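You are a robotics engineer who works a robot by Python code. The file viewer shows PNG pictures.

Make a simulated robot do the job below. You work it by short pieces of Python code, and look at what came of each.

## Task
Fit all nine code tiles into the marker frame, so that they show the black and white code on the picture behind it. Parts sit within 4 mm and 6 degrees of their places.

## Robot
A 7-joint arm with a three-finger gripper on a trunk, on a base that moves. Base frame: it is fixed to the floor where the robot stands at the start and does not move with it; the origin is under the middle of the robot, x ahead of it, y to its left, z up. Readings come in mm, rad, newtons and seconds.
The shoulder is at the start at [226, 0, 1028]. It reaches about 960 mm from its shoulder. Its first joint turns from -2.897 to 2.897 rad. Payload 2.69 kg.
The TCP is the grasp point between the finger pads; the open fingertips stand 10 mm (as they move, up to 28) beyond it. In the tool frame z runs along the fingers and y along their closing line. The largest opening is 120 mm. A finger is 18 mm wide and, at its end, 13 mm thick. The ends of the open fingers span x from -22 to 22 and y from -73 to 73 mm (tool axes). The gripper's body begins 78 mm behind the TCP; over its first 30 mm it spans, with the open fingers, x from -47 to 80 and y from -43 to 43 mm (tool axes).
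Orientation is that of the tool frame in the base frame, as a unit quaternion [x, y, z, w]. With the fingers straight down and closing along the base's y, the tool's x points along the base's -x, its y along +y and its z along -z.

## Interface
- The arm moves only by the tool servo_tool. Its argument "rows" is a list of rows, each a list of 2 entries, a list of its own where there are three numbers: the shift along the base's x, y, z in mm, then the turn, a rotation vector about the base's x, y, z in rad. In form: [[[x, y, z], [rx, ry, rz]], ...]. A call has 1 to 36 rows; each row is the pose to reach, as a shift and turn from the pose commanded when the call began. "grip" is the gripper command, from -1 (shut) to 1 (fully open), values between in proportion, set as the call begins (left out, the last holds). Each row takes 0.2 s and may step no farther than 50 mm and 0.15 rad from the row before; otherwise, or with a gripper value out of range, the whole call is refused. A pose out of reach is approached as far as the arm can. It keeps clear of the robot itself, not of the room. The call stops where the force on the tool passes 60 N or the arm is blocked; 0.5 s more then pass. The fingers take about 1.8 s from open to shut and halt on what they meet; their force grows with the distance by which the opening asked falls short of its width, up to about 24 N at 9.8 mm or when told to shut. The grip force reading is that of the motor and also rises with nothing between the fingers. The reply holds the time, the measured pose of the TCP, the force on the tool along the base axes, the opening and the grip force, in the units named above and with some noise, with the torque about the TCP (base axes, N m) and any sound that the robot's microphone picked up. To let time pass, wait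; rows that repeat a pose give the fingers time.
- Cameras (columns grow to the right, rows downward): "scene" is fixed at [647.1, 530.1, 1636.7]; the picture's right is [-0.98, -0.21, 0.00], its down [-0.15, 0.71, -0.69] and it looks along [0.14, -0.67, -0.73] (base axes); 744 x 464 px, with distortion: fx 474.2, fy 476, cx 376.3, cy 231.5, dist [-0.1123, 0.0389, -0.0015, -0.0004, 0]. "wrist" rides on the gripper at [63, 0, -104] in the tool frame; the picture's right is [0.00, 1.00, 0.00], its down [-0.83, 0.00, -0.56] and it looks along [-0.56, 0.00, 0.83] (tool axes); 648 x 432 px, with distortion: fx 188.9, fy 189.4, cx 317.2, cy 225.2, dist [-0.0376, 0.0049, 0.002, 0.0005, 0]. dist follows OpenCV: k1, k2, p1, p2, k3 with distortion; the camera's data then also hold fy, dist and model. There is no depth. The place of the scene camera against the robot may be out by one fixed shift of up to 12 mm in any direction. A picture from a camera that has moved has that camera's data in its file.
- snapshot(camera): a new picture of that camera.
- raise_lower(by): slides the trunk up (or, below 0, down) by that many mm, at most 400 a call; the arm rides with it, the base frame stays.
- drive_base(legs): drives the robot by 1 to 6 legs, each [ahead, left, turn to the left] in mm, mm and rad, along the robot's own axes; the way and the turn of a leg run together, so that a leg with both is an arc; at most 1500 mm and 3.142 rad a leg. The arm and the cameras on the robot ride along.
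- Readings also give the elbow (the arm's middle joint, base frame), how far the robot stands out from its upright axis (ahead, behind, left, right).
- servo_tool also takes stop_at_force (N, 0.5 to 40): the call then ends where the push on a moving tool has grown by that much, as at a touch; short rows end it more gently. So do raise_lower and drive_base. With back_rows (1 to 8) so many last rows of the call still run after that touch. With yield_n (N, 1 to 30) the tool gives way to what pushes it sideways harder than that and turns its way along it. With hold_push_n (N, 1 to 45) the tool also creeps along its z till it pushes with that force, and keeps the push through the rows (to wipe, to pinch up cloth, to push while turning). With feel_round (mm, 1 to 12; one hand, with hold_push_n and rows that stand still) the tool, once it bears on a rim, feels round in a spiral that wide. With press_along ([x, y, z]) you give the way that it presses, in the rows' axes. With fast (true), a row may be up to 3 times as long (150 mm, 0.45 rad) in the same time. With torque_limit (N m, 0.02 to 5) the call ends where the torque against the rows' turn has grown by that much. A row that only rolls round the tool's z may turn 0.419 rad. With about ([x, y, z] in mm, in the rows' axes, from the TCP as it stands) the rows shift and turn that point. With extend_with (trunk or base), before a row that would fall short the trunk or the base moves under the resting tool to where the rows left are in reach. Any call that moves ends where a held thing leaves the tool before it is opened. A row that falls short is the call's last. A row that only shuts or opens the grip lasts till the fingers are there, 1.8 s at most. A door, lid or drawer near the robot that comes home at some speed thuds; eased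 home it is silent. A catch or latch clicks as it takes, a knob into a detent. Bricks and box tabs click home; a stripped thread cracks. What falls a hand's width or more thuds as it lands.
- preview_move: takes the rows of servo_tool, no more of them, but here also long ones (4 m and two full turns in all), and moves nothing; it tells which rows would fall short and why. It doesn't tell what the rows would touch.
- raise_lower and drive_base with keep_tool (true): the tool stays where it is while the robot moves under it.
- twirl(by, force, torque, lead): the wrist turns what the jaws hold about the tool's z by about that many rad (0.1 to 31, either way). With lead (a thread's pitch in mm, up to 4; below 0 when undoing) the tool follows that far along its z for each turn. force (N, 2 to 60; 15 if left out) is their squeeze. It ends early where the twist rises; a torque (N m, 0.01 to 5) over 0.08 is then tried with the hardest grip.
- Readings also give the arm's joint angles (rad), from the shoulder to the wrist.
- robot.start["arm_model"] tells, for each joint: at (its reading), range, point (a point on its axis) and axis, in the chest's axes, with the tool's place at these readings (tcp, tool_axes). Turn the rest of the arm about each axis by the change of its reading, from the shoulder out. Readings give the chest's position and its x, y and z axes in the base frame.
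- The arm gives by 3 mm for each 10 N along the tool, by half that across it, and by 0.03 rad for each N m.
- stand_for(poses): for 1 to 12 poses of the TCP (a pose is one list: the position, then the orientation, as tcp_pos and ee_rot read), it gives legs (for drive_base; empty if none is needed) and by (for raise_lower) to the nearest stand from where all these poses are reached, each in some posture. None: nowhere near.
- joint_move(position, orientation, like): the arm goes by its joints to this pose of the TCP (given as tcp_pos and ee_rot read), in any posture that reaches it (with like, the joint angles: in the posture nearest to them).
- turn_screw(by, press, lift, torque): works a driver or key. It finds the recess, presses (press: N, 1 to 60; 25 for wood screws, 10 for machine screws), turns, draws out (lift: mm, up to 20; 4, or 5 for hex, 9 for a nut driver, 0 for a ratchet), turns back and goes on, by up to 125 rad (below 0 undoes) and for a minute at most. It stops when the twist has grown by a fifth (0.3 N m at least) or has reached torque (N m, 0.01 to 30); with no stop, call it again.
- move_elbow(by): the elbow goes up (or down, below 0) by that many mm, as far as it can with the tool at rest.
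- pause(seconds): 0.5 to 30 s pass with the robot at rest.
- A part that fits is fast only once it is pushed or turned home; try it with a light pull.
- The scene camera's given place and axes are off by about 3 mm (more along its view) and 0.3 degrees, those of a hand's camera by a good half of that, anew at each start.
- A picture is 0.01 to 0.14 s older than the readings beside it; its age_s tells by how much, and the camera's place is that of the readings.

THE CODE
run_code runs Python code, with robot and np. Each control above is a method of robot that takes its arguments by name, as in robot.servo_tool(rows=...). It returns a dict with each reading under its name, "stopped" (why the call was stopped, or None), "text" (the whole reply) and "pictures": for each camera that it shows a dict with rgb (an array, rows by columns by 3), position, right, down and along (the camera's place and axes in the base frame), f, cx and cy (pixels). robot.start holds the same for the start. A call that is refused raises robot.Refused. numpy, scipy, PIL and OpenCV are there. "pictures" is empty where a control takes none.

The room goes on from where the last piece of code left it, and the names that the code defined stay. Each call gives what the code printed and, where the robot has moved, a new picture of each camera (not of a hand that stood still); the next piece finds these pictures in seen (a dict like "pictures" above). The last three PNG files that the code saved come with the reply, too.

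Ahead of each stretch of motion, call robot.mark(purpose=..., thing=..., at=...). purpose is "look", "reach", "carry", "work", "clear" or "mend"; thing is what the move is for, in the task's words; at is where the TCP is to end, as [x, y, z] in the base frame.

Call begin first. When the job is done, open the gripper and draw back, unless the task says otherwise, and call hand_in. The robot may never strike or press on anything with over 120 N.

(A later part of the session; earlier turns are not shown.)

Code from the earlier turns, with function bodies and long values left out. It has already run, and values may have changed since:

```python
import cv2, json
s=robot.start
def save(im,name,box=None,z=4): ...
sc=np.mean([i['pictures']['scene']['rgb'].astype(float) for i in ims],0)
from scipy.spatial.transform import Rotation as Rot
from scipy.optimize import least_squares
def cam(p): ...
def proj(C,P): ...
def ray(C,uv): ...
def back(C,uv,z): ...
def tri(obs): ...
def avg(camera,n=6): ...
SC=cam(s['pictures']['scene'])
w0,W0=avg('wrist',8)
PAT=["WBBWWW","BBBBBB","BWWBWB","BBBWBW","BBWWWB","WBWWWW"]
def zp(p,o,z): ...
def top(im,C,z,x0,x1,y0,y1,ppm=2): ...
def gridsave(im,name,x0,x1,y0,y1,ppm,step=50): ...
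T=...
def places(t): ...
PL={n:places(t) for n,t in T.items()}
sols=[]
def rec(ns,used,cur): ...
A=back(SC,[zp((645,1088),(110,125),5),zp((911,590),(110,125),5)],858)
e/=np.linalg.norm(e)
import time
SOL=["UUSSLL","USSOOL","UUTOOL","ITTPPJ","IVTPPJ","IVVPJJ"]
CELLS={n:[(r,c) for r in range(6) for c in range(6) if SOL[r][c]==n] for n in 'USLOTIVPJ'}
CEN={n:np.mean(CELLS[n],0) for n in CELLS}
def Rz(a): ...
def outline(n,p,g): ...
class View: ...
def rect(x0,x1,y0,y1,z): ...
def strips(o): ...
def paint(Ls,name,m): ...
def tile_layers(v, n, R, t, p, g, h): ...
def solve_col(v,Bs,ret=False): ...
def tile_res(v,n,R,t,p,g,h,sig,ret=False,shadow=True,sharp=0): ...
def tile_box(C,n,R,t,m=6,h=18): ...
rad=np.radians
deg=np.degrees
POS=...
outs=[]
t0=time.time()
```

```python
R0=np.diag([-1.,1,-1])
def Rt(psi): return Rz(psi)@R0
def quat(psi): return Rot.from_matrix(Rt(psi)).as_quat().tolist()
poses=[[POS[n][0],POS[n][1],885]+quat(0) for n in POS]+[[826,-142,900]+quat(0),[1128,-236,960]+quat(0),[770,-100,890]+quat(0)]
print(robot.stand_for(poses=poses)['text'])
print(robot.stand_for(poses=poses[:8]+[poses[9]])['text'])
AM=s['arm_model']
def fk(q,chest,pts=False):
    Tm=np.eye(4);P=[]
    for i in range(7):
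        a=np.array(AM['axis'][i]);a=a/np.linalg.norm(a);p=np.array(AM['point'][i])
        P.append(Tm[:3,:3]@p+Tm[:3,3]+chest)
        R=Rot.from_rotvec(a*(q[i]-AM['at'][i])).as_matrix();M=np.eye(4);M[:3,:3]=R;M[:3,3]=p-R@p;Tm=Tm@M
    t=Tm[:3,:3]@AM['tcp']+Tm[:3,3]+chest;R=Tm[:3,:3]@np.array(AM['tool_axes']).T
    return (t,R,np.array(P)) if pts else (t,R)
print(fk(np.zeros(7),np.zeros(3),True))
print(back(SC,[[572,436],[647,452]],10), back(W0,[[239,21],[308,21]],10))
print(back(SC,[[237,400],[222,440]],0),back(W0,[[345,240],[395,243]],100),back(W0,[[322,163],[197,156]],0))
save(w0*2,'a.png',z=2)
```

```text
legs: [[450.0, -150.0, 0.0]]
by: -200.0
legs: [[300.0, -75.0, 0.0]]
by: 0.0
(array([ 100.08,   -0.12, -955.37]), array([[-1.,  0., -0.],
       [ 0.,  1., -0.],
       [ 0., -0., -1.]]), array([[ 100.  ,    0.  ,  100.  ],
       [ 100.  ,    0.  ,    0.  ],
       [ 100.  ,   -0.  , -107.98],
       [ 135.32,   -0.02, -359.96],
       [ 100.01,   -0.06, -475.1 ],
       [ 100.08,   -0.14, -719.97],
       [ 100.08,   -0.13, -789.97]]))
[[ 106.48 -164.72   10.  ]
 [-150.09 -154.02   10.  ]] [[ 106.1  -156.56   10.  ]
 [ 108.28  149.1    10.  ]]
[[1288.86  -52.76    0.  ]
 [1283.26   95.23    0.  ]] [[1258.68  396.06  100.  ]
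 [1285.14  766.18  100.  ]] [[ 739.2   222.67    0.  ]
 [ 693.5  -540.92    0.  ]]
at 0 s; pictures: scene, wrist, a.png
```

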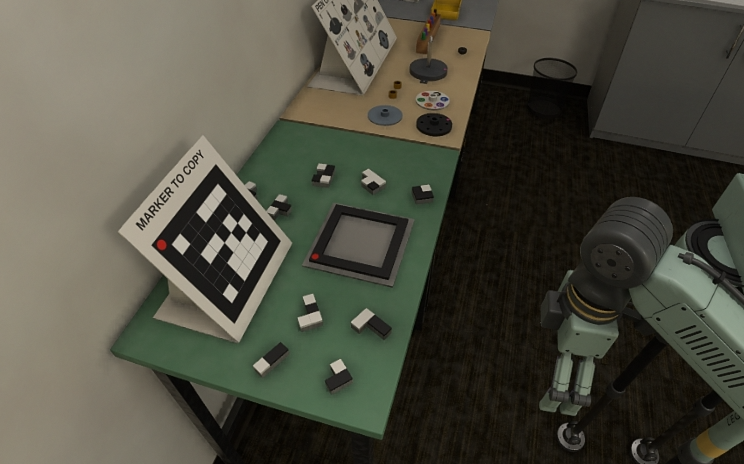

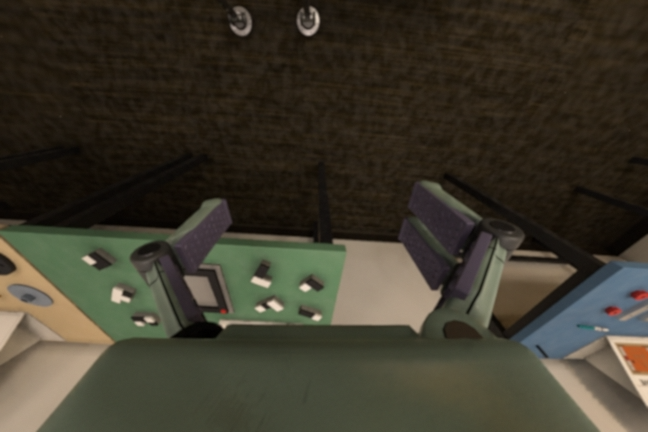

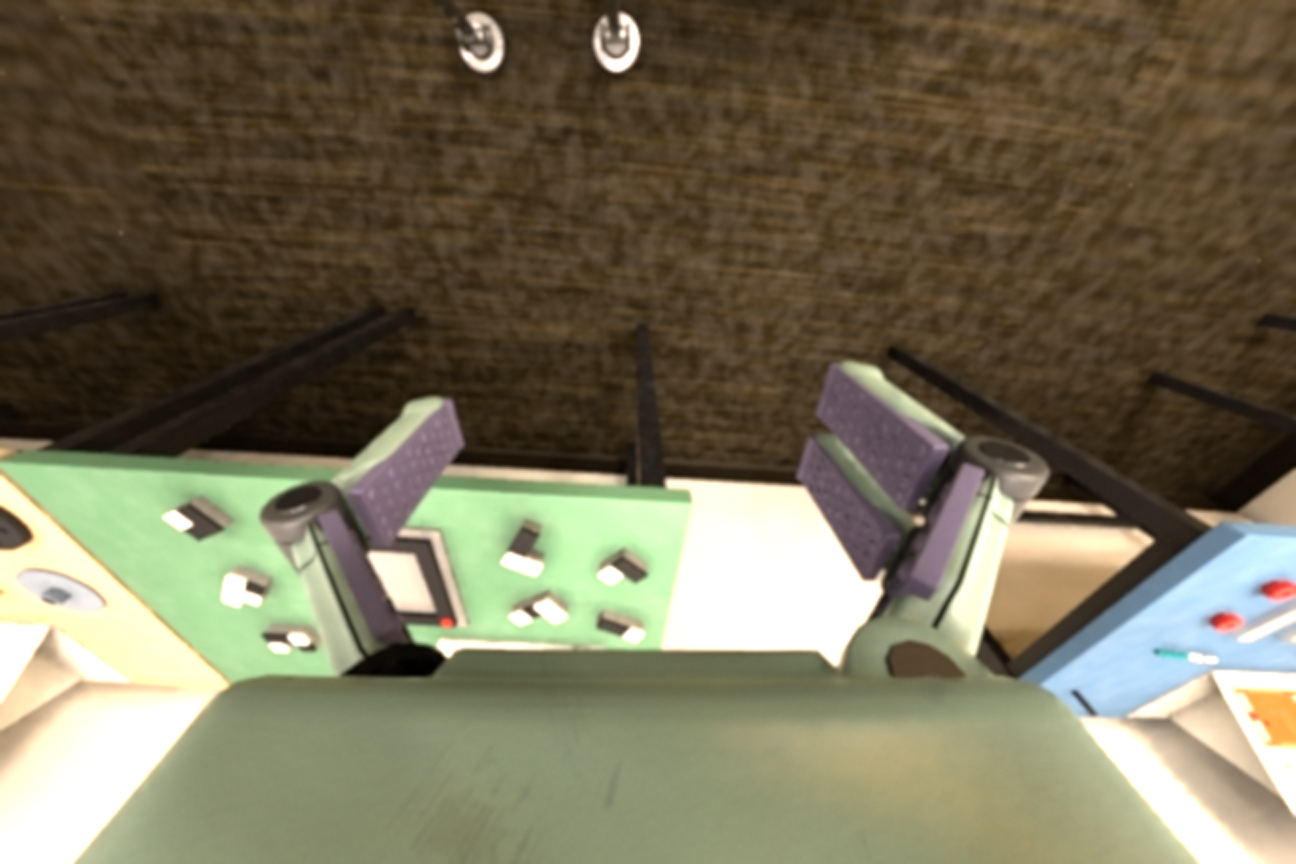

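```python
off=np.array([-250,150,0]);p0=np.array(s['tcp_pos'])
def pv(seq):
    rows=[[(np.array(p)+off-p0).tolist(),[0,0,rad(a)]] for p,a in seq]
    print(robot.preview_move(rows=rows)['text'])
pv([([880,50,940],-57),([880,50,885],-57),([880,50,940],-57),([800,-195,940],-4),([800,-195,890],-4),([847,-343,940],54),([847,-343,885],54),([790,-150,940],-94),([790,-150,890],-94),([719,-325,940],23),([719,-325,885],23),([845,-165,890],-4),([761,56,885],-210),([880,-190,890],-184),([1128,-236,950],-105),([1128,-236,885],-105),([870,-135,890],-94)])
pv([([792,175,940],134),([792,175,885],134),([780,-115,940],86),([780,-115,890],86),([919,169,885],-121),([795,-85,890],-4)])
```

```text
would fall short: row 13 (row 13: joint 6, 7 at its end (1 is at the shoulder); short by 4.0 mm and 0.052 rad; another posture of the arm reaches the last pose; with extend_with the robot looks for a place from which the rows are in reach)
every row is in reach
at 0 s; pictures: scene, wrist
```

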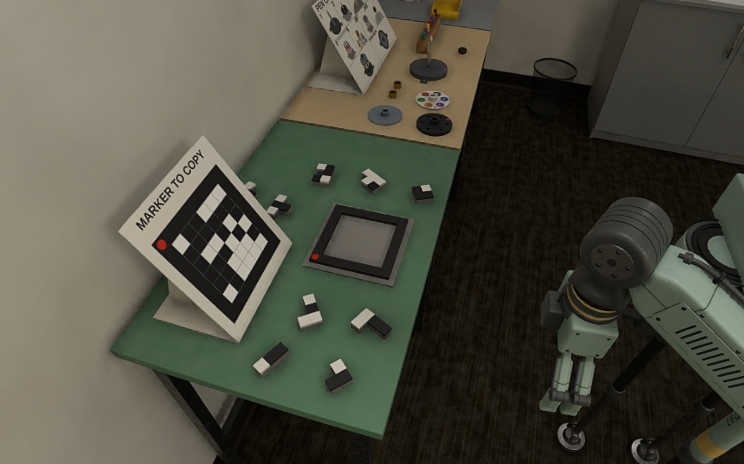

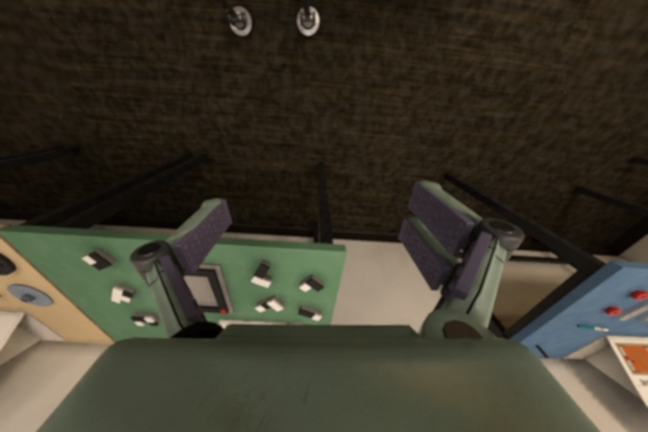

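```python
robot.mark(purpose='reach',thing='code tiles',at=[727,42,1068])
r=robot.drive_base(legs=[[250,-150,0]]);print(r['text'])
w1,W1=avg('wrist',8)
save(w1,'a.png',(60,90,460,330),4)
```

```text
t: 2.3
tcp_pos: [726.7, 45.8, 1067.9]
ee_rot: [-0.001, 1.0, 0.0, -0.001]
contact_force: [0.3, -0.1, -0.1]
ft_torque: [-0.01, 0.02, -0.01]
gripper_width: 119.8
grasp_force: 0.0
joint angles: [-1.782, 1.862, 0.904, 2.101, -2.201, -1.944, -0.545]
elbow: [431.8, 187.4, 1155.0]
trunk travel left (down, up): [-605.0, 8.0]
robot x, y, heading: [251.2, -148.1, -0.001]
stands out: [527.0, 306.0, 413.0, 306.0]
chest position: [375.9, -147.3, 1028.2]
chest axes: [[1.0, 0.0017, -0.0002], [-0.0017, 1.0, 0.0], [0.0002, 0.0, 1.0]]
at 2 s; pictures: scene, wrist, a.png
```

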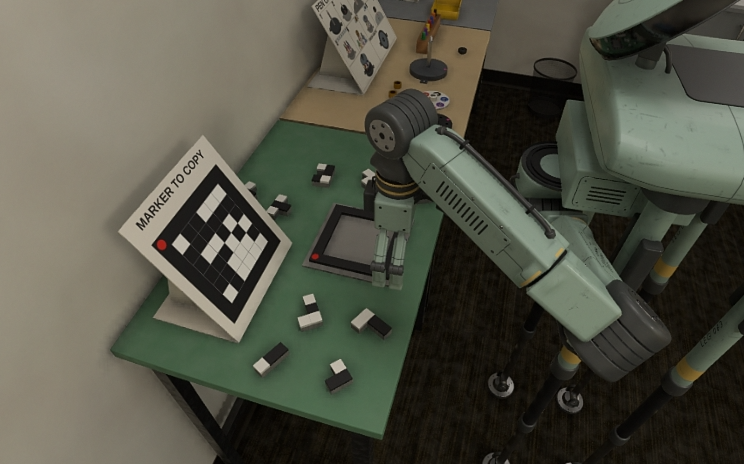

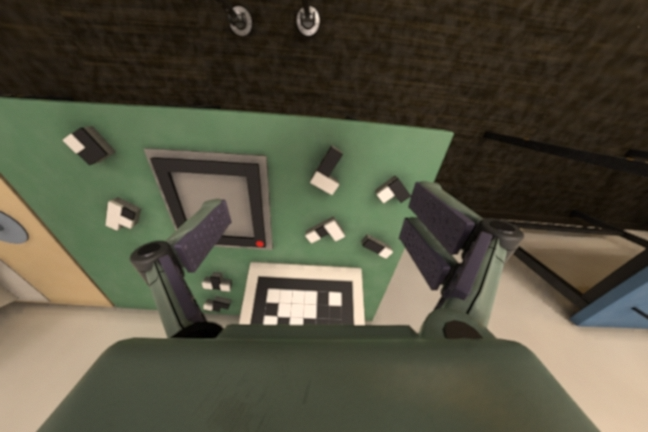

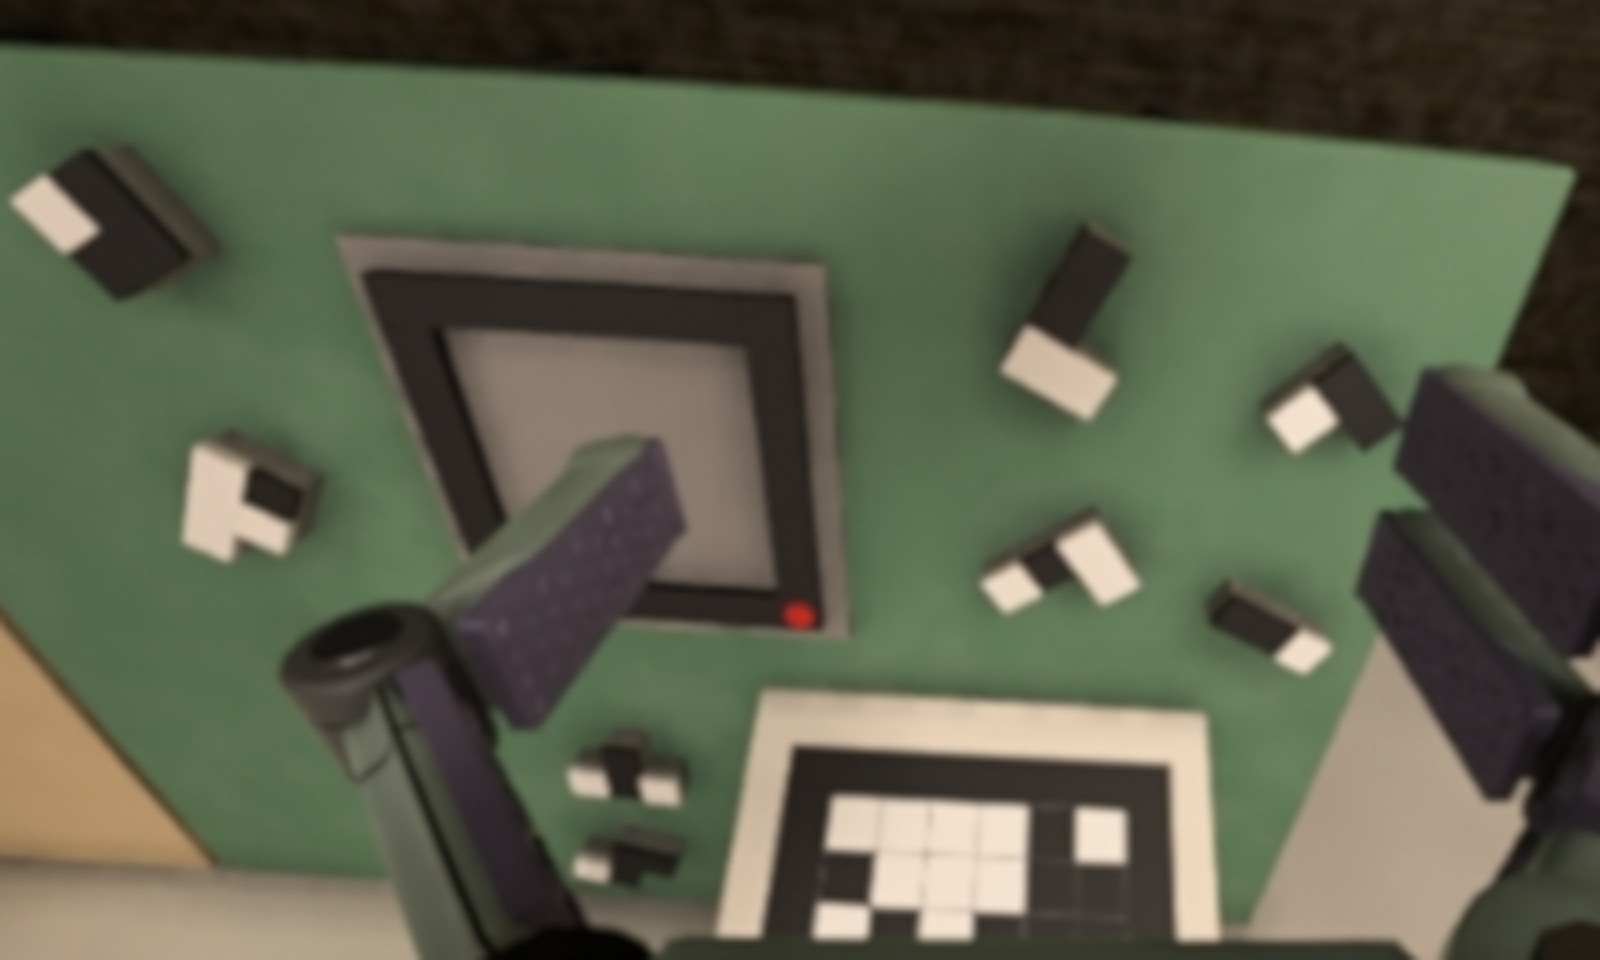

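```python
LAY=2.0
def tile_layers(v,n,R,t,p,g,h):
    o=outline(n,p,g);W=lambda P:P@R.T+t
    tm=lambda z:np.clip(sum(v.poly(W(rect(*q,z))) for q in strips(o)),0,1)
    def wmask(z):
        wm=0
        for r,c in CELLS[n]:
            if PAT[r][c]=='W':
                x,y=(CEN[n]-[r,c])*p
                e=[0 if nb in CELLS[n] else -g for nb in [(r+1,c),(r-1,c),(r,c+1),(r,c-1)]]
                wm=wm+v.poly(W(rect(x-p/2-e[0],x+p/2+e[1],y-p/2-e[2],y+p/2+e[3],z)))
        return wm
    topm=tm(0);wm=np.minimum(wmask(0),topm)
    Ls={'W':wm,'B':topm-wm};cov=topm.copy();F=[];wl=np.clip(wmask(-LAY)-wm,0,1)
    for i in range(len(o)):
        a,b=o[i],o[(i+1)%len(o)];e=(b-a)/np.linalg.norm(b-a);nn=np.array([e[1],-e[0],0])
        Q=W(np.array([[*a,0],[*b,0],[*b,-h],[*a,-h]]));Q2=W(np.array([[*a,0],[*b,0],[*b,-LAY],[*a,-LAY]]))
        if (R@nn)@(v.C['c']-Q[0])>0: F.append((np.linalg.norm(Q.mean(0)-v.C['c']),'s%d%d'%(round(nn[0]),round(nn[1])),Q,Q2))
    lay=0*cov
    for _,k,Q,Q2 in sorted(F,key=lambda f:f[0]):
        m=np.minimum(v.poly(Q),1-cov);m2=np.minimum(v.poly(Q2),m);cov+=m;Ls[k]=Ls.get(k,0)+m-m2;lay+=m2
    Ls['w']=np.minimum(lay,wl);Ls['b']=lay-Ls['w']
    return Ls,cov
def lsq(f,q0,step=.03,**kw):
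    q0=np.array(q0,float)
    def jac(q):
        J=[]
        for i in range(len(q)):
            d=np.zeros(len(q));d[i]=step;J.append((f(q+d)-f(q-d))/(2*step))
        return np.array(J).T
    r=least_squares(lambda d:f(q0+d),np.zeros(len(q0)),jac=lambda d:jac(q0+d),xtol=1e-3,ftol=1e-4,max_nfev=40,**kw)
    return q0+r.x,np.sqrt(np.mean(r.fun**2))
outs=[]
for gam in (1,2.2):
  for n in 'IJLPO':
    x,y,a=POS[n];v=View(w1,W1,tile_box(W1,n,Rz(a),np.array([x,y,874])),2,gam)
    f=lambda q,ret=False:tile_res(v,n,Rz(rad(q[2])),np.array([q[0],q[1],874]),q[3],q[4],q[5],q[6],ret)
    q,e=lsq(f,[x,y,deg(a),22,.5,18,.9]);print(gam,n,q,e)
    outs.append(cv2.resize(np.vstack([v.im,f(q,True)]),(160,320),interpolation=cv2.INTER_CUBIC))
save(np.hstack(outs),'a.png',z=1)
for n in 'IVJLUPO':
    x,y,a=POS[n];v=View(sc,SC,tile_box(SC,n,Rz(a),np.array([x,y,874])),3,2.2)
    f=lambda q,ret=False:tile_res(v,n,Rz(rad(q[2])),np.array([q[0],q[1],874]),22,q[3],q[4],q[5],ret,sharp=q[6])
    print(n,*lsq(f,[x,y,deg(a),.5,18,.5,.2]))
print(tri([(W0,zp((817,432),(60,225),5)),(W1,zp((799,615),(60,90),4))]),tri([(SC,zp((480,669),(235,145),6)),(W1,zp((799,615),(60,90),4))]))
```

```text
1 I [ 920.63  171.26 -121.66   22.92    0.02   13.59    1.03] 3.3961107618232633
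1 J [881.2   63.07 -57.3   21.41  -0.77  12.77   1.04] 3.816078856024614
1 L [762.35  60.89 -29.4   21.7   -0.72  17.98   1.07] 4.354996593134695
1 P [ 845.09 -335.28  143.1    22.62    0.02   12.13    1.1 ] 3.872719066808215
1 O [ 718.49 -316.65   22.19   42.76   20.45   15.46    1.01] 3.5055114947113952
2.2 I [ 921.64  172.19 -120.39   21.91    0.01   17.76    0.91] 3.2053867118239903
2.2 J [881.05  63.06 -57.33  21.91   0.2   12.83   0.96] 2.582316398758383
2.2 L [763.12  61.17 -29.81  21.63   0.17  28.35   0.91] 4.146556143244076
2.2 P [ 845.23 -335.9   143.31   22.14    0.41   15.1     0.95] 4.09289301531774
2.2 O [ 718.14 -317.19   22.97   -6.78  -28.58   16.06    0.88] 3.6232561745839615
I [ 918.97  168.79 -120.18    0.08   15.6     0.36    0.07] 4.3030291828479985
V [791.89 174.55  44.41   0.21  16.77   0.29   0.1 ] 4.72018574592754
J [879.62  58.5  -56.98   0.49   6.42   0.21   0.03] 4.711563111853723
L [760.75  56.04 -30.11   0.35  19.26   0.24   0.01] 3.779307274442291
U [ 970.58 -342.82   91.14    0.19   13.49    0.21   -0.04] 5.94845987800735
P [ 846.81 -343.64  143.66    0.23   18.71    0.17    0.01] 5.133305881443446
O [ 718.46 -324.86   24.05    0.04   16.76    0.13    0.05] 4.8957901729435145
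(array([913.88, -74.74, 866.84]), [array([0.2, 0.1]), array([-0.3, -0.1])]) (array([910.  , -72.74, 874.06]), [array([0.3, 0.7]), array([-0.5,  0.6])])
at 2 s; pictures: a.png
```

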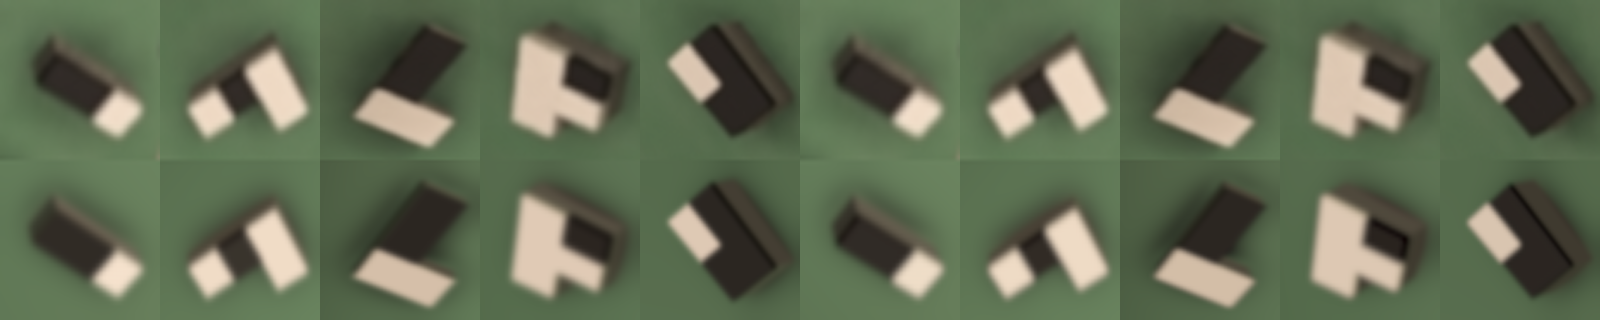

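```python
def frame_layers(v,x,y,a,zt,Bi,Bo,A,hw,tp=3):
    R=Rz(a);t=np.array([x,y,zt]);W=lambda P:P@R.T+t
    sq=lambda b,z:v.poly(W(rect(-b,b,-b,b,z)))
    def sides(b,z0,z1):
        m=0;o=rect(-b,b,-b,b,0)[:,:2]
        for i in range(4):
            p,q=o[i],o[(i+1)%4];e=q-p;nn=np.array([e[1],-e[0],0]);Q=W(np.array([[*p,z0],[*q,z0],[*q,z1],[*p,z1]]))
            if (R@nn)@(v.C['c']-Q[0])>0:m=m+v.poly(Q)
        return m
    oi=sq(Bi,0);oo=sq(Bo,0);fl=np.minimum(sq(Bi,-hw),oi)
    an=np.arange(16)*np.pi/8;m=(Bi+Bo)/2
    dot=v.poly(W(np.c_[m+8*np.cos(an),m+8*np.sin(an),0*an+.3]))
    ow=np.clip(oo+sides(Bo,0,-hw),0,1);pl=np.maximum(sq(A,-hw),ow);ps=np.clip(pl+sides(A,-hw,-hw-tp),0,1)
    return dict(floor=fl,iw=oi-fl,top=oo-oi-dot,dot=dot,ow=ow-oo,plate=pl-ow,ps=ps-pl,bg=1-ps)
def frame_box(C,F,m=5):
    uv=proj(C,rect(-100,100,-100,100,-8)@Rz(F[2]).T+[F[0],F[1],F[3]]);return (*(uv.min(0)-m),*(uv.max(0)+m+1))
def frame_res(v,q,sig,ret=False):
    Ls=frame_layers(v,q[0],q[1],rad(q[2]),*q[3:8]);D={k:v.down(m,sig) for k,m in Ls.items()}
    if not hasattr(v,'loc'):
        x0,y0,x1,y1=v.box;U,V=np.meshgrid(np.arange(x0,x1),np.arange(y0,y1))
        v.loc=((back(v.C,np.stack([U,V],-1),q[3]-q[7])-[q[0],q[1],0])@Rz(rad(q[2])))[:,:2].reshape(*U.shape,2).clip(-150,150)
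    xx,yy=v.loc[...,0]/100,v.loc[...,1]/100;Bs=list(D.values())
    for k in ('floor','top','plate','bg'): Bs+=[D[k]*b for b in (xx,yy,xx*yy,xx*xx,yy*yy)]
    for d in (xx,-xx,yy,-yy): Bs.append(D['floor']*np.exp(np.minimum(d-.67,0)/.09))
    mx=np.maximum(abs(xx),abs(yy));Bs+=[D['plate']*mx,D['bg']*mx]
    return solve_col(v,Bs,ret)
def pmask(v,pts):
    m=np.ones(v.w.shape,np.uint8);cv2.fillPoly(m,[np.round(np.array(pts)-v.box[:2]).astype(np.int32)],0);v.w=v.w*m
F0=[828,-143,rad(-3.6),867];outs=[]
for im,C,sig in((sc,SC,.3),(w1,W1,.92)):
    v=View(im,C,frame_box(C,F0),2,2.2)
    if C is W1: pmask(v,[(226,196),(235,222),(215,250),(190,280),(150,270),(165,235),(203,198)])
    f=lambda q,ret=False:frame_res(v,[*q[:3],867,*q[3:]],sig,ret)
    q,e=lsq(f,[828,-143,-3.6,66.5,88,99,8]);print(q,e)
    outs.append(cv2.resize(np.hstack([v.im,f(q,True),128+4*(v.im-f(q,True))*v.w[...,None]]),(1500,420),interpolation=cv2.INTER_CUBIC))
save(np.vstack(outs),'a.png',z=1)
```

```text
[ 830.25 -146.15   -3.93   63.92   89.13   98.5     5.44] 6.018467079811973
[ 831.85 -144.84   -4.28   66.75   87.77  102.02    9.17] 7.4780747370633645
at 2 s; pictures: a.png
```

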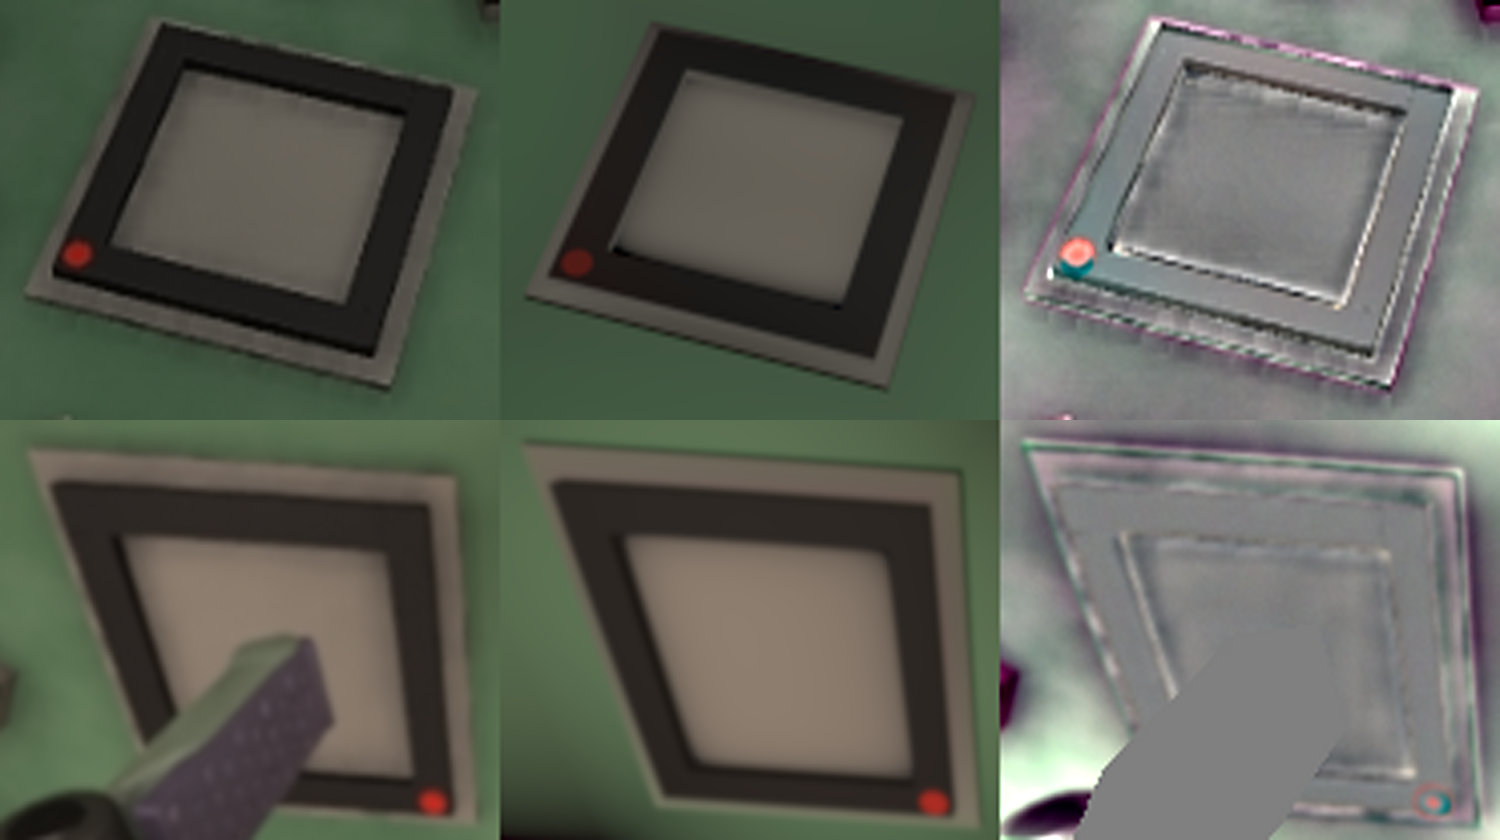

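```python
def frame_w(v,q):
    frame_res(v,q,.9);mx=np.max(abs(v.loc),-1);v.w=v.w*((mx<110)&(mx>50))
outs=[]
for im,C,sig,q0 in((sc,SC,.3,[831,-151,-3.6,66.5,88,100,8]),(w1,W1,.92,[832,-145,-3.6,66.5,88,100,8])):
  q=q0
  for it in range(2):
    v=View(im,C,frame_box(C,F0),2,2.2)
    if C is W1: pmask(v,[(226,196),(235,222),(215,250),(190,280),(150,270),(165,235),(203,198)])
    frame_w(v,[*q[:3],867,*q[3:]])
    f=lambda q,ret=False:frame_res(v,[*q[:3],867,*q[3:]],sig,ret)
    q,e=lsq(f,q);print(q,e)
  outs.append(cv2.resize(np.hstack([v.im,f(q,True),128+4*(v.im-f(q,True))*v.w[...,None]]),(1500,420),interpolation=cv2.INTER_CUBIC))
save(np.vstack(outs),'a.png',z=1)
# grasp search. frame coords: X north, Y west
def cxy(r,c): return np.array([(2.5-r)*22,(2.5-c)*22])
def grasps(n):
    out=[]
    for phi in (0,90,180,-90):
        R=Rt(rad(phi))[:2,:2];ex,ey=R[:,0],R[:,1]
        cs=np.array([[cxy(*c)@ex,cxy(*c)@ey] for c in CELLS[n]]);com=cs.mean(0)
        for u in np.arange(round(cs[:,0].min()-11),cs[:,0].max()+11.1,1):
            def ov(a,b): return np.clip(np.minimum(cs[:,0]+11,b)-np.maximum(cs[:,0]-11,a),0,99)
            m=ov(u-11,u+11)>.01;ys=cs[m,1].min()-11
            m=ov(u-24,u+24)>.01;yd=cs[m,1].max()+11
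            ms=abs(cs[:,1]-11-ys)<1;md=abs(cs[:,1]+11-yd)<1
            c0=ov(u-9,u+9)[ms].sum();c1=ov(u-22,u-4)[md].sum();c2=ov(u+4,u+22)[md].sum()
            if min(c0,c1,c2)<4.9: continue
            blk=set()
            for o in CELLS:
                if o==n: continue
                for c in CELLS[o]:
                    a,b=cxy(*c)@ex,cxy(*c)@ey
                    if abs(a-u)<11+9+2.9 and ys-22<b<ys: blk.add(o)
                    if abs(a-u)<11+22+1.9 and yd<b<yd+22: blk.add(o)
            cost=abs(u-com[0])/10+abs((ys+yd)/2-com[1])/30+(18-c0)/5+(18-min(c1,c2))/8
            pl=[a for a in (phi-4,phi-364) if -200<a<100];pk=[a for a in deg(POS[n][2])+phi+np.array([-720,-360,0,360]) if (-185<a<140 if POS[n][1]>0 else -215<a<90)]
            if not pl or not pk: continue
            d,a,b=min((abs(a-b),a,b) for a in pk for b in pl)
            out.append((cost+d/100,phi,u*ex+(ys+yd)/2*ey,round(yd-ys),blk,(round(c0),round(c1),round(c2)),round(a),b))
    return sorted(out,key=lambda g:g[0])
GR={n:grasps(n) for n in CELLS}
from functools import lru_cache
@lru_cache(None)
def best(S):
    if not S: return 0,[]
    bb=(1e9,[])
    for n in S:
        rest=S-{n};g=next((g for g in GR[n] if not g[4]&rest),None)
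        if g is None: continue
        c,l=best(rest)
        if c+g[0]<bb[0]: bb=(c+g[0],l+[(n,g)])
    return bb
for last in CELLS:
    c,l=best(frozenset(CELLS)-{last});print('last',last,round(c,1))
    for n,g in l: print('   ',n,g[1:4],g[5:])
```

```text
[ 831.3  -151.72   -3.84   66.51   88.07  100.83    8.84] 2.6466216338791213
[ 831.3  -151.71   -3.84   66.51   88.07  100.83    8.84] 2.6434162202072957
[ 831.95 -145.19   -4.22   66.75   87.56  100.17    9.14] 2.290573223447708
[ 831.98 -145.23   -4.19   66.68   87.56   99.85    8.97] 2.174920501066895
last U 1000000000.0
last S 1000000000.0
last L 1000000000.0
last O 23.6
    L (-90, array([ 33., -50.]), 66) ((15, 12, 18), -120, -94)
    V (90, array([-44.,  26.]), 44) ((13, 14, 18), 134, 86)
    T (180, array([-11.,  22.]), 44) ((18, 18, 18), -96, -184)
    I (90, array([-33.,  55.]), 66) ((18, 7, 7), -31, 86)
    J (0, array([-20., -55.]), 22) ((18, 16, 18), -57, -4)
    P (90, array([-33., -12.]), 66) ((18, 8, 6), -126, 86)
    U (180, array([55., 44.]), 44) ((18, 7, 7), -89, -184)
    S (-90, array([ 55., -11.]), 22) ((18, 7, 18), -105, -94)
last T 1000000000.0
last I 1000000000.0
last V 1000000000.0
last P 1000000000.0
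last J 1000000000.0
at 2 s; pictures: a.png
```

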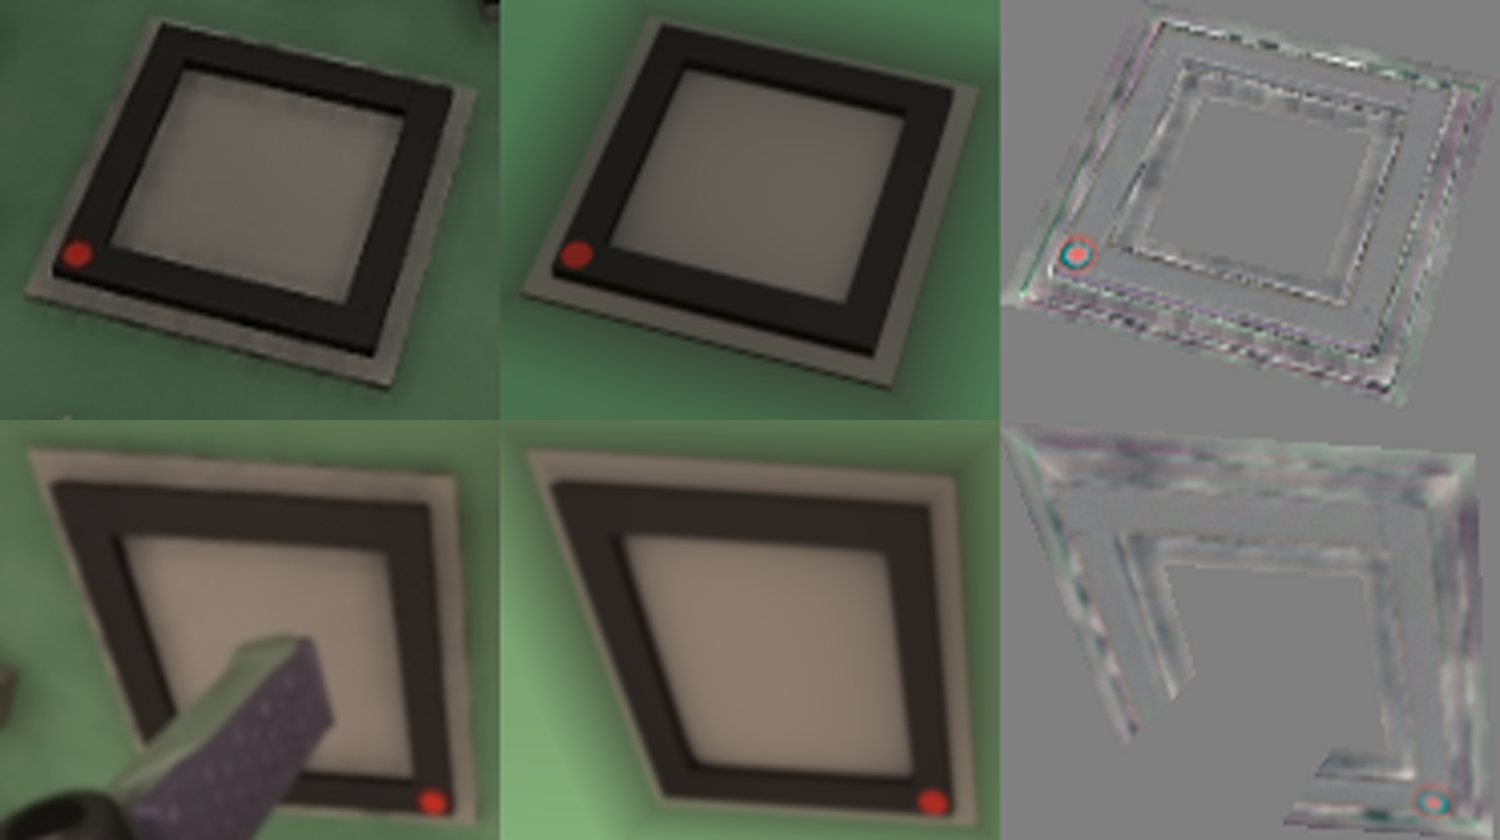

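```python
LAST=r
cs=np.array([robot.snapshot(camera='wrist')['pictures']['wrist']['position'] for i in range(6)]);print(cs.std(0),cs.mean(0))
def pose(r=None):
    r=r or LAST;return np.array(r['tcp_pos'],float),Rot.from_quat(r['ee_rot']).as_matrix()
PSI=0.
def yaw(R,near):
    a=np.arctan2(-R[0,1],R[1,1]);return a+2*np.pi*np.round((near-a)/2/np.pi)
def brief(r): print({k:r.get(k) for k in ['t','tcp_pos','ee_rot','contact_force','ft_torque','gripper_width','grasp_force','joint angles','elbow','stopped']},[l for l in r['text'].split('\n') if l.split(':')[0] not in s])
def servo(rows,**kw):
    global LAST,PSI
    LAST=robot.servo_tool(rows=[[list(map(float,a)),list(map(float,b))] for a,b in rows],**kw)
    PSI=yaw(pose()[1],PSI+rows[-1][1][2]);brief(LAST);return LAST
def gw(w): return float(np.clip(w/60-1,-1,1))
def arc_rows(p,psi,up=0,zc=None,step=38,astep=.14):
    # rise straight by `up`, then sweep to p over the height zc
    p0,Rm=pose();p=np.array(p,float);da=psi-PSI
    a=p0+[0,0,up];zc=zc if zc is not None else max(a[2],p[2])
    u=np.linspace(0,1,200)[:,None]
    b=np.array([*a[:2],zc]);c=np.array([*p[:2],zc])
    P=(1-u)**3*a+3*u*(1-u)**2*b+3*u*u*(1-u)*c+u**3*p;A=da*(3*u**2-2*u**3)[:,0]
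    wgt=np.ones(199)
    if up: P=np.r_[p0+(a-p0)*np.linspace(0,1,21)[:-1,None],P];A=np.r_[np.zeros(20),A];wgt=np.r_[np.linspace(5,1.5,20),wgt]
    else: wgt[:25]*=np.linspace(3,1,25)
    wgt[-40:]*=np.linspace(1,4,40)
    ds=np.maximum(np.linalg.norm(np.diff(P,axis=0),axis=1)/step*wgt,abs(np.diff(A))/astep);S=np.r_[0,np.cumsum(ds)]
    n=int(np.ceil(S[-1]));ss=np.linspace(0,S[-1],n+1)[1:]
    return [[[float(np.interp(t,S,P[:,k])-p0[k]) for k in range(3)],[0,0,float(np.interp(t,S,A))]] for t in ss]
POS.update(I=[921.5,172,rad(-120.4)],J=[881,63,rad(-57.2)],L=[763,61,rad(-30)],P=[845.5,-337,rad(143.4)],O=[718.3,-318,rad(23.5)],V=[794,179,rad(44.4)],U=[970.5,-336,rad(91)],T=[1041,-203,rad(84)],S=[1128,-231,rad(-15)])
GP={'J':(0,[-20,-55],22)}
def goff(n): return np.r_[np.array(GP[n][1])-cxy(*CEN[n]),0]
def gpos(n,z): return np.array([POS[n][0],POS[n][1],z])+Rz(POS[n][2])@goff(n)
p=gpos('J',932);rows=arc_rows(p,POS['J'][2],zc=1000);print(p,len(rows))
robot.mark(purpose='reach',thing='code tile (J shape)',at=gpos('J',896).tolist())
servo(rows,grip=gw(38))
w2,W2=avg('wrist',8)
save(w2,'a.png',(190,120,450,330),5)
```

```text
[0. 0. 0.] [ 663.8   45.  1172.6]
[886.4   44.47 932.  ] 10
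{'t': 4.8, 'tcp_pos': [886.7, 43.0, 931.7], 'ee_rot': [0.475, 0.88, -0.001, -0.001], 'contact_force': [0.0, 0.1, -0.3], 'ft_torque': [-0.02, 0.03, 0.01], 'gripper_width': 38.4, 'grasp_force': 0.0, 'joint angles': [-1.415, 1.777, 1.349, 1.904, -1.843, -1.71, 0.463], 'elbow': [564.7, 196.4, 1107.1], 'stopped': None} ["joints allow a turn about the tool's z of: [2.443, -1.92]"]
at 5 s; pictures: scene, wrist, a.png
```

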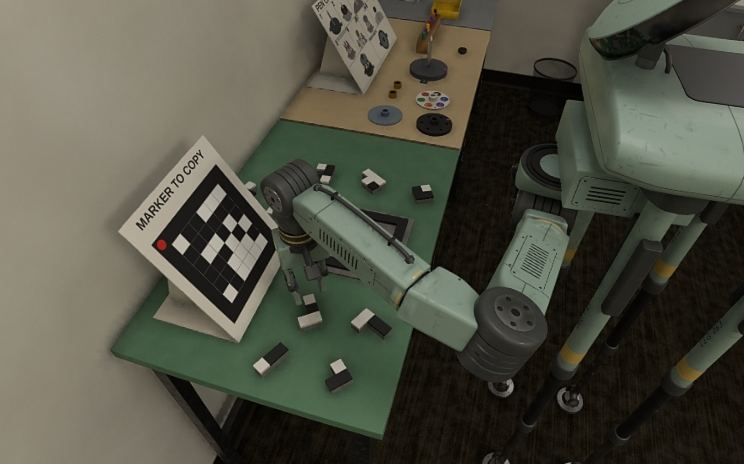

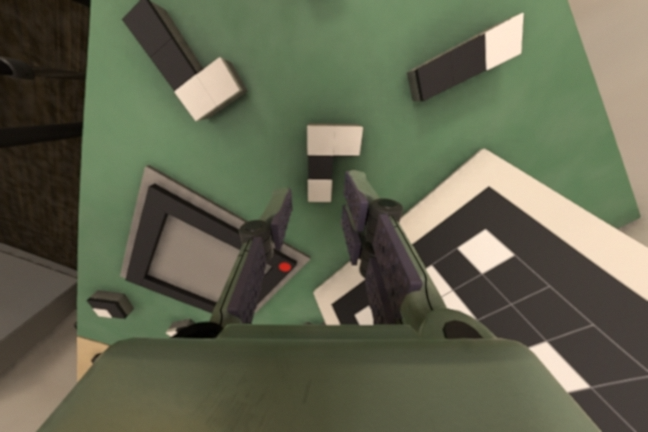

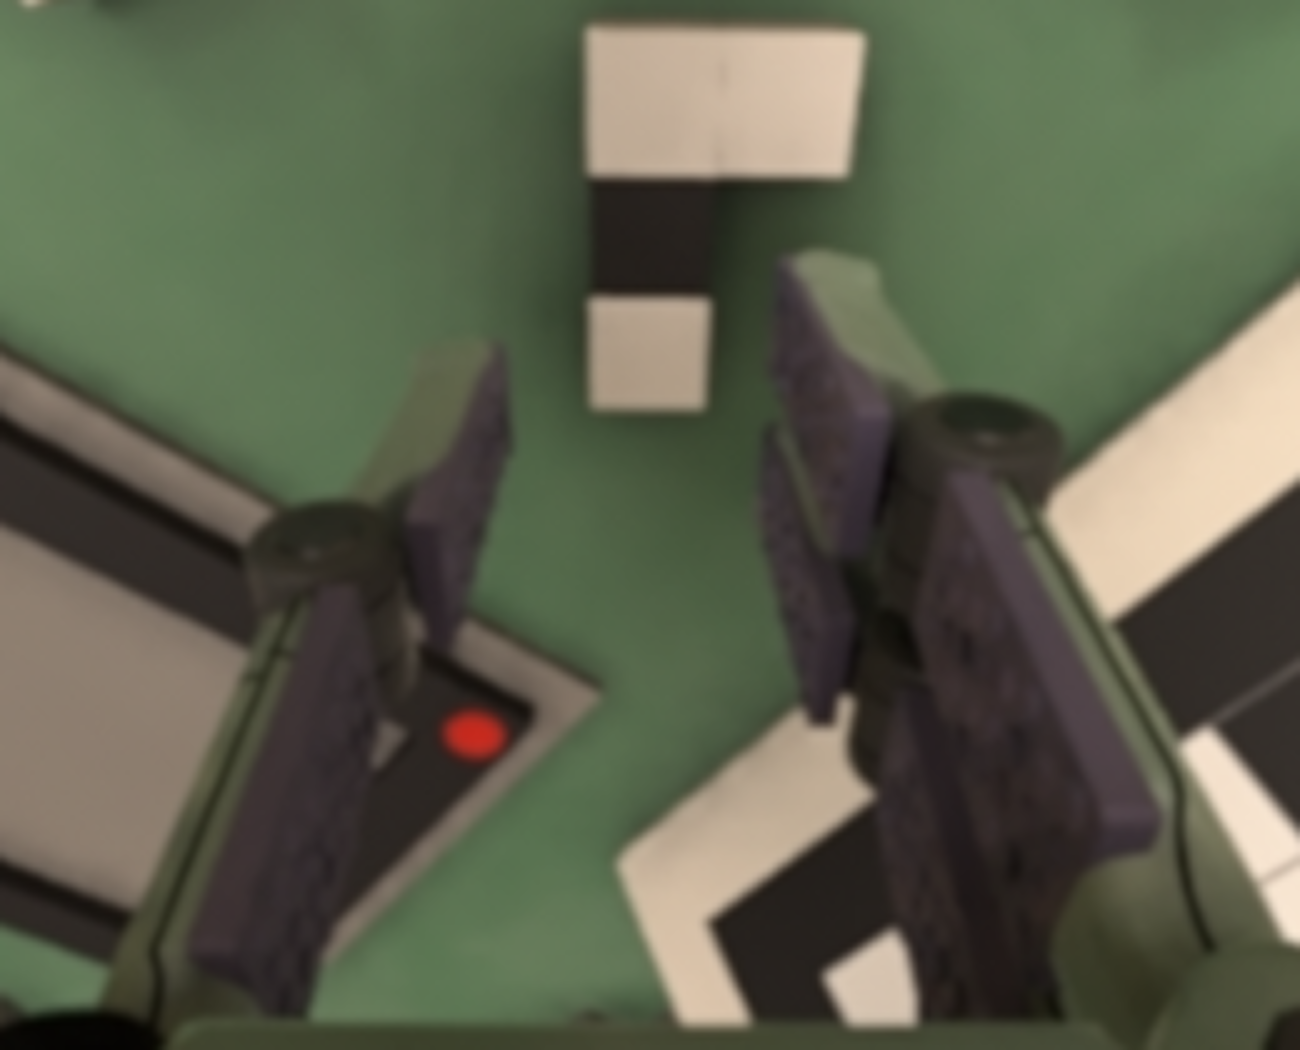

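```python
r2=LAST
for rr,C in ((s,W0),(r,W1),(r2,W2)):
    t,R=pose(rr);print(R.T@(C['c']-t),(C['R']@R).round(4).tolist())
outs=[]
for n in 'IJL':
    x,y,a=POS[n];q=[x,y,deg(a),874,.4,17,.92]
    for it in range(2):
        v=View(w2,W2,tile_box(W2,n,Rz(rad(q[2])),np.array([q[0],q[1],q[3]])),2,2.2)
        f=lambda q,ret=False:tile_res(v,n,Rz(rad(q[2])),np.array([q[0],q[1],q[3]]),22,q[4],q[5],q[6],ret)
        if n=='J': pmask(v,[(342,166),(380,166),(380,260),(338,260)])
        q,e=lsq(f,q)
    print(n,q,e)
    outs.append(cv2.resize(np.vstack([v.im,f(q,True),128+4*(v.im-f(q,True))*v.w[...,None]]),(450,1200),interpolation=cv2.INTER_CUBIC))
save(np.hstack(outs),'a.png',z=1)
save(w2*1.5,'b.png',(390,0,540,115),8);save(w2*1.5,'c.png',(110,0,260,130),8)
```

```text
[  62.11   -1.   -104.98] [[0.0047, 1.0, -0.0006], [-0.8304, 0.0036, -0.5571], [-0.5571, 0.0031, 0.8304]]
[  63.11   -0.67 -104.57] [[0.0035, 1.0, -0.0006], [-0.8302, 0.0026, -0.5574], [-0.5574, 0.0025, 0.8302]]
[  62.22    0.55 -103.45] [[0.0014, 1.0, 0.0009], [-0.8311, 0.0017, -0.556], [-0.556, 0.0, 0.8311]]
I [ 923.65  171.51 -119.74  873.23    0.41   16.62    0.89] 4.705678390470772
J [883.63  62.73 -57.55 870.51   0.42  24.38   0.92] 9.577987373272377
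L [764.4   60.79 -30.56 871.04   0.27  15.6    1.1 ] 5.077241808339396
at 5 s; pictures: a.png, b.png, c.png
```

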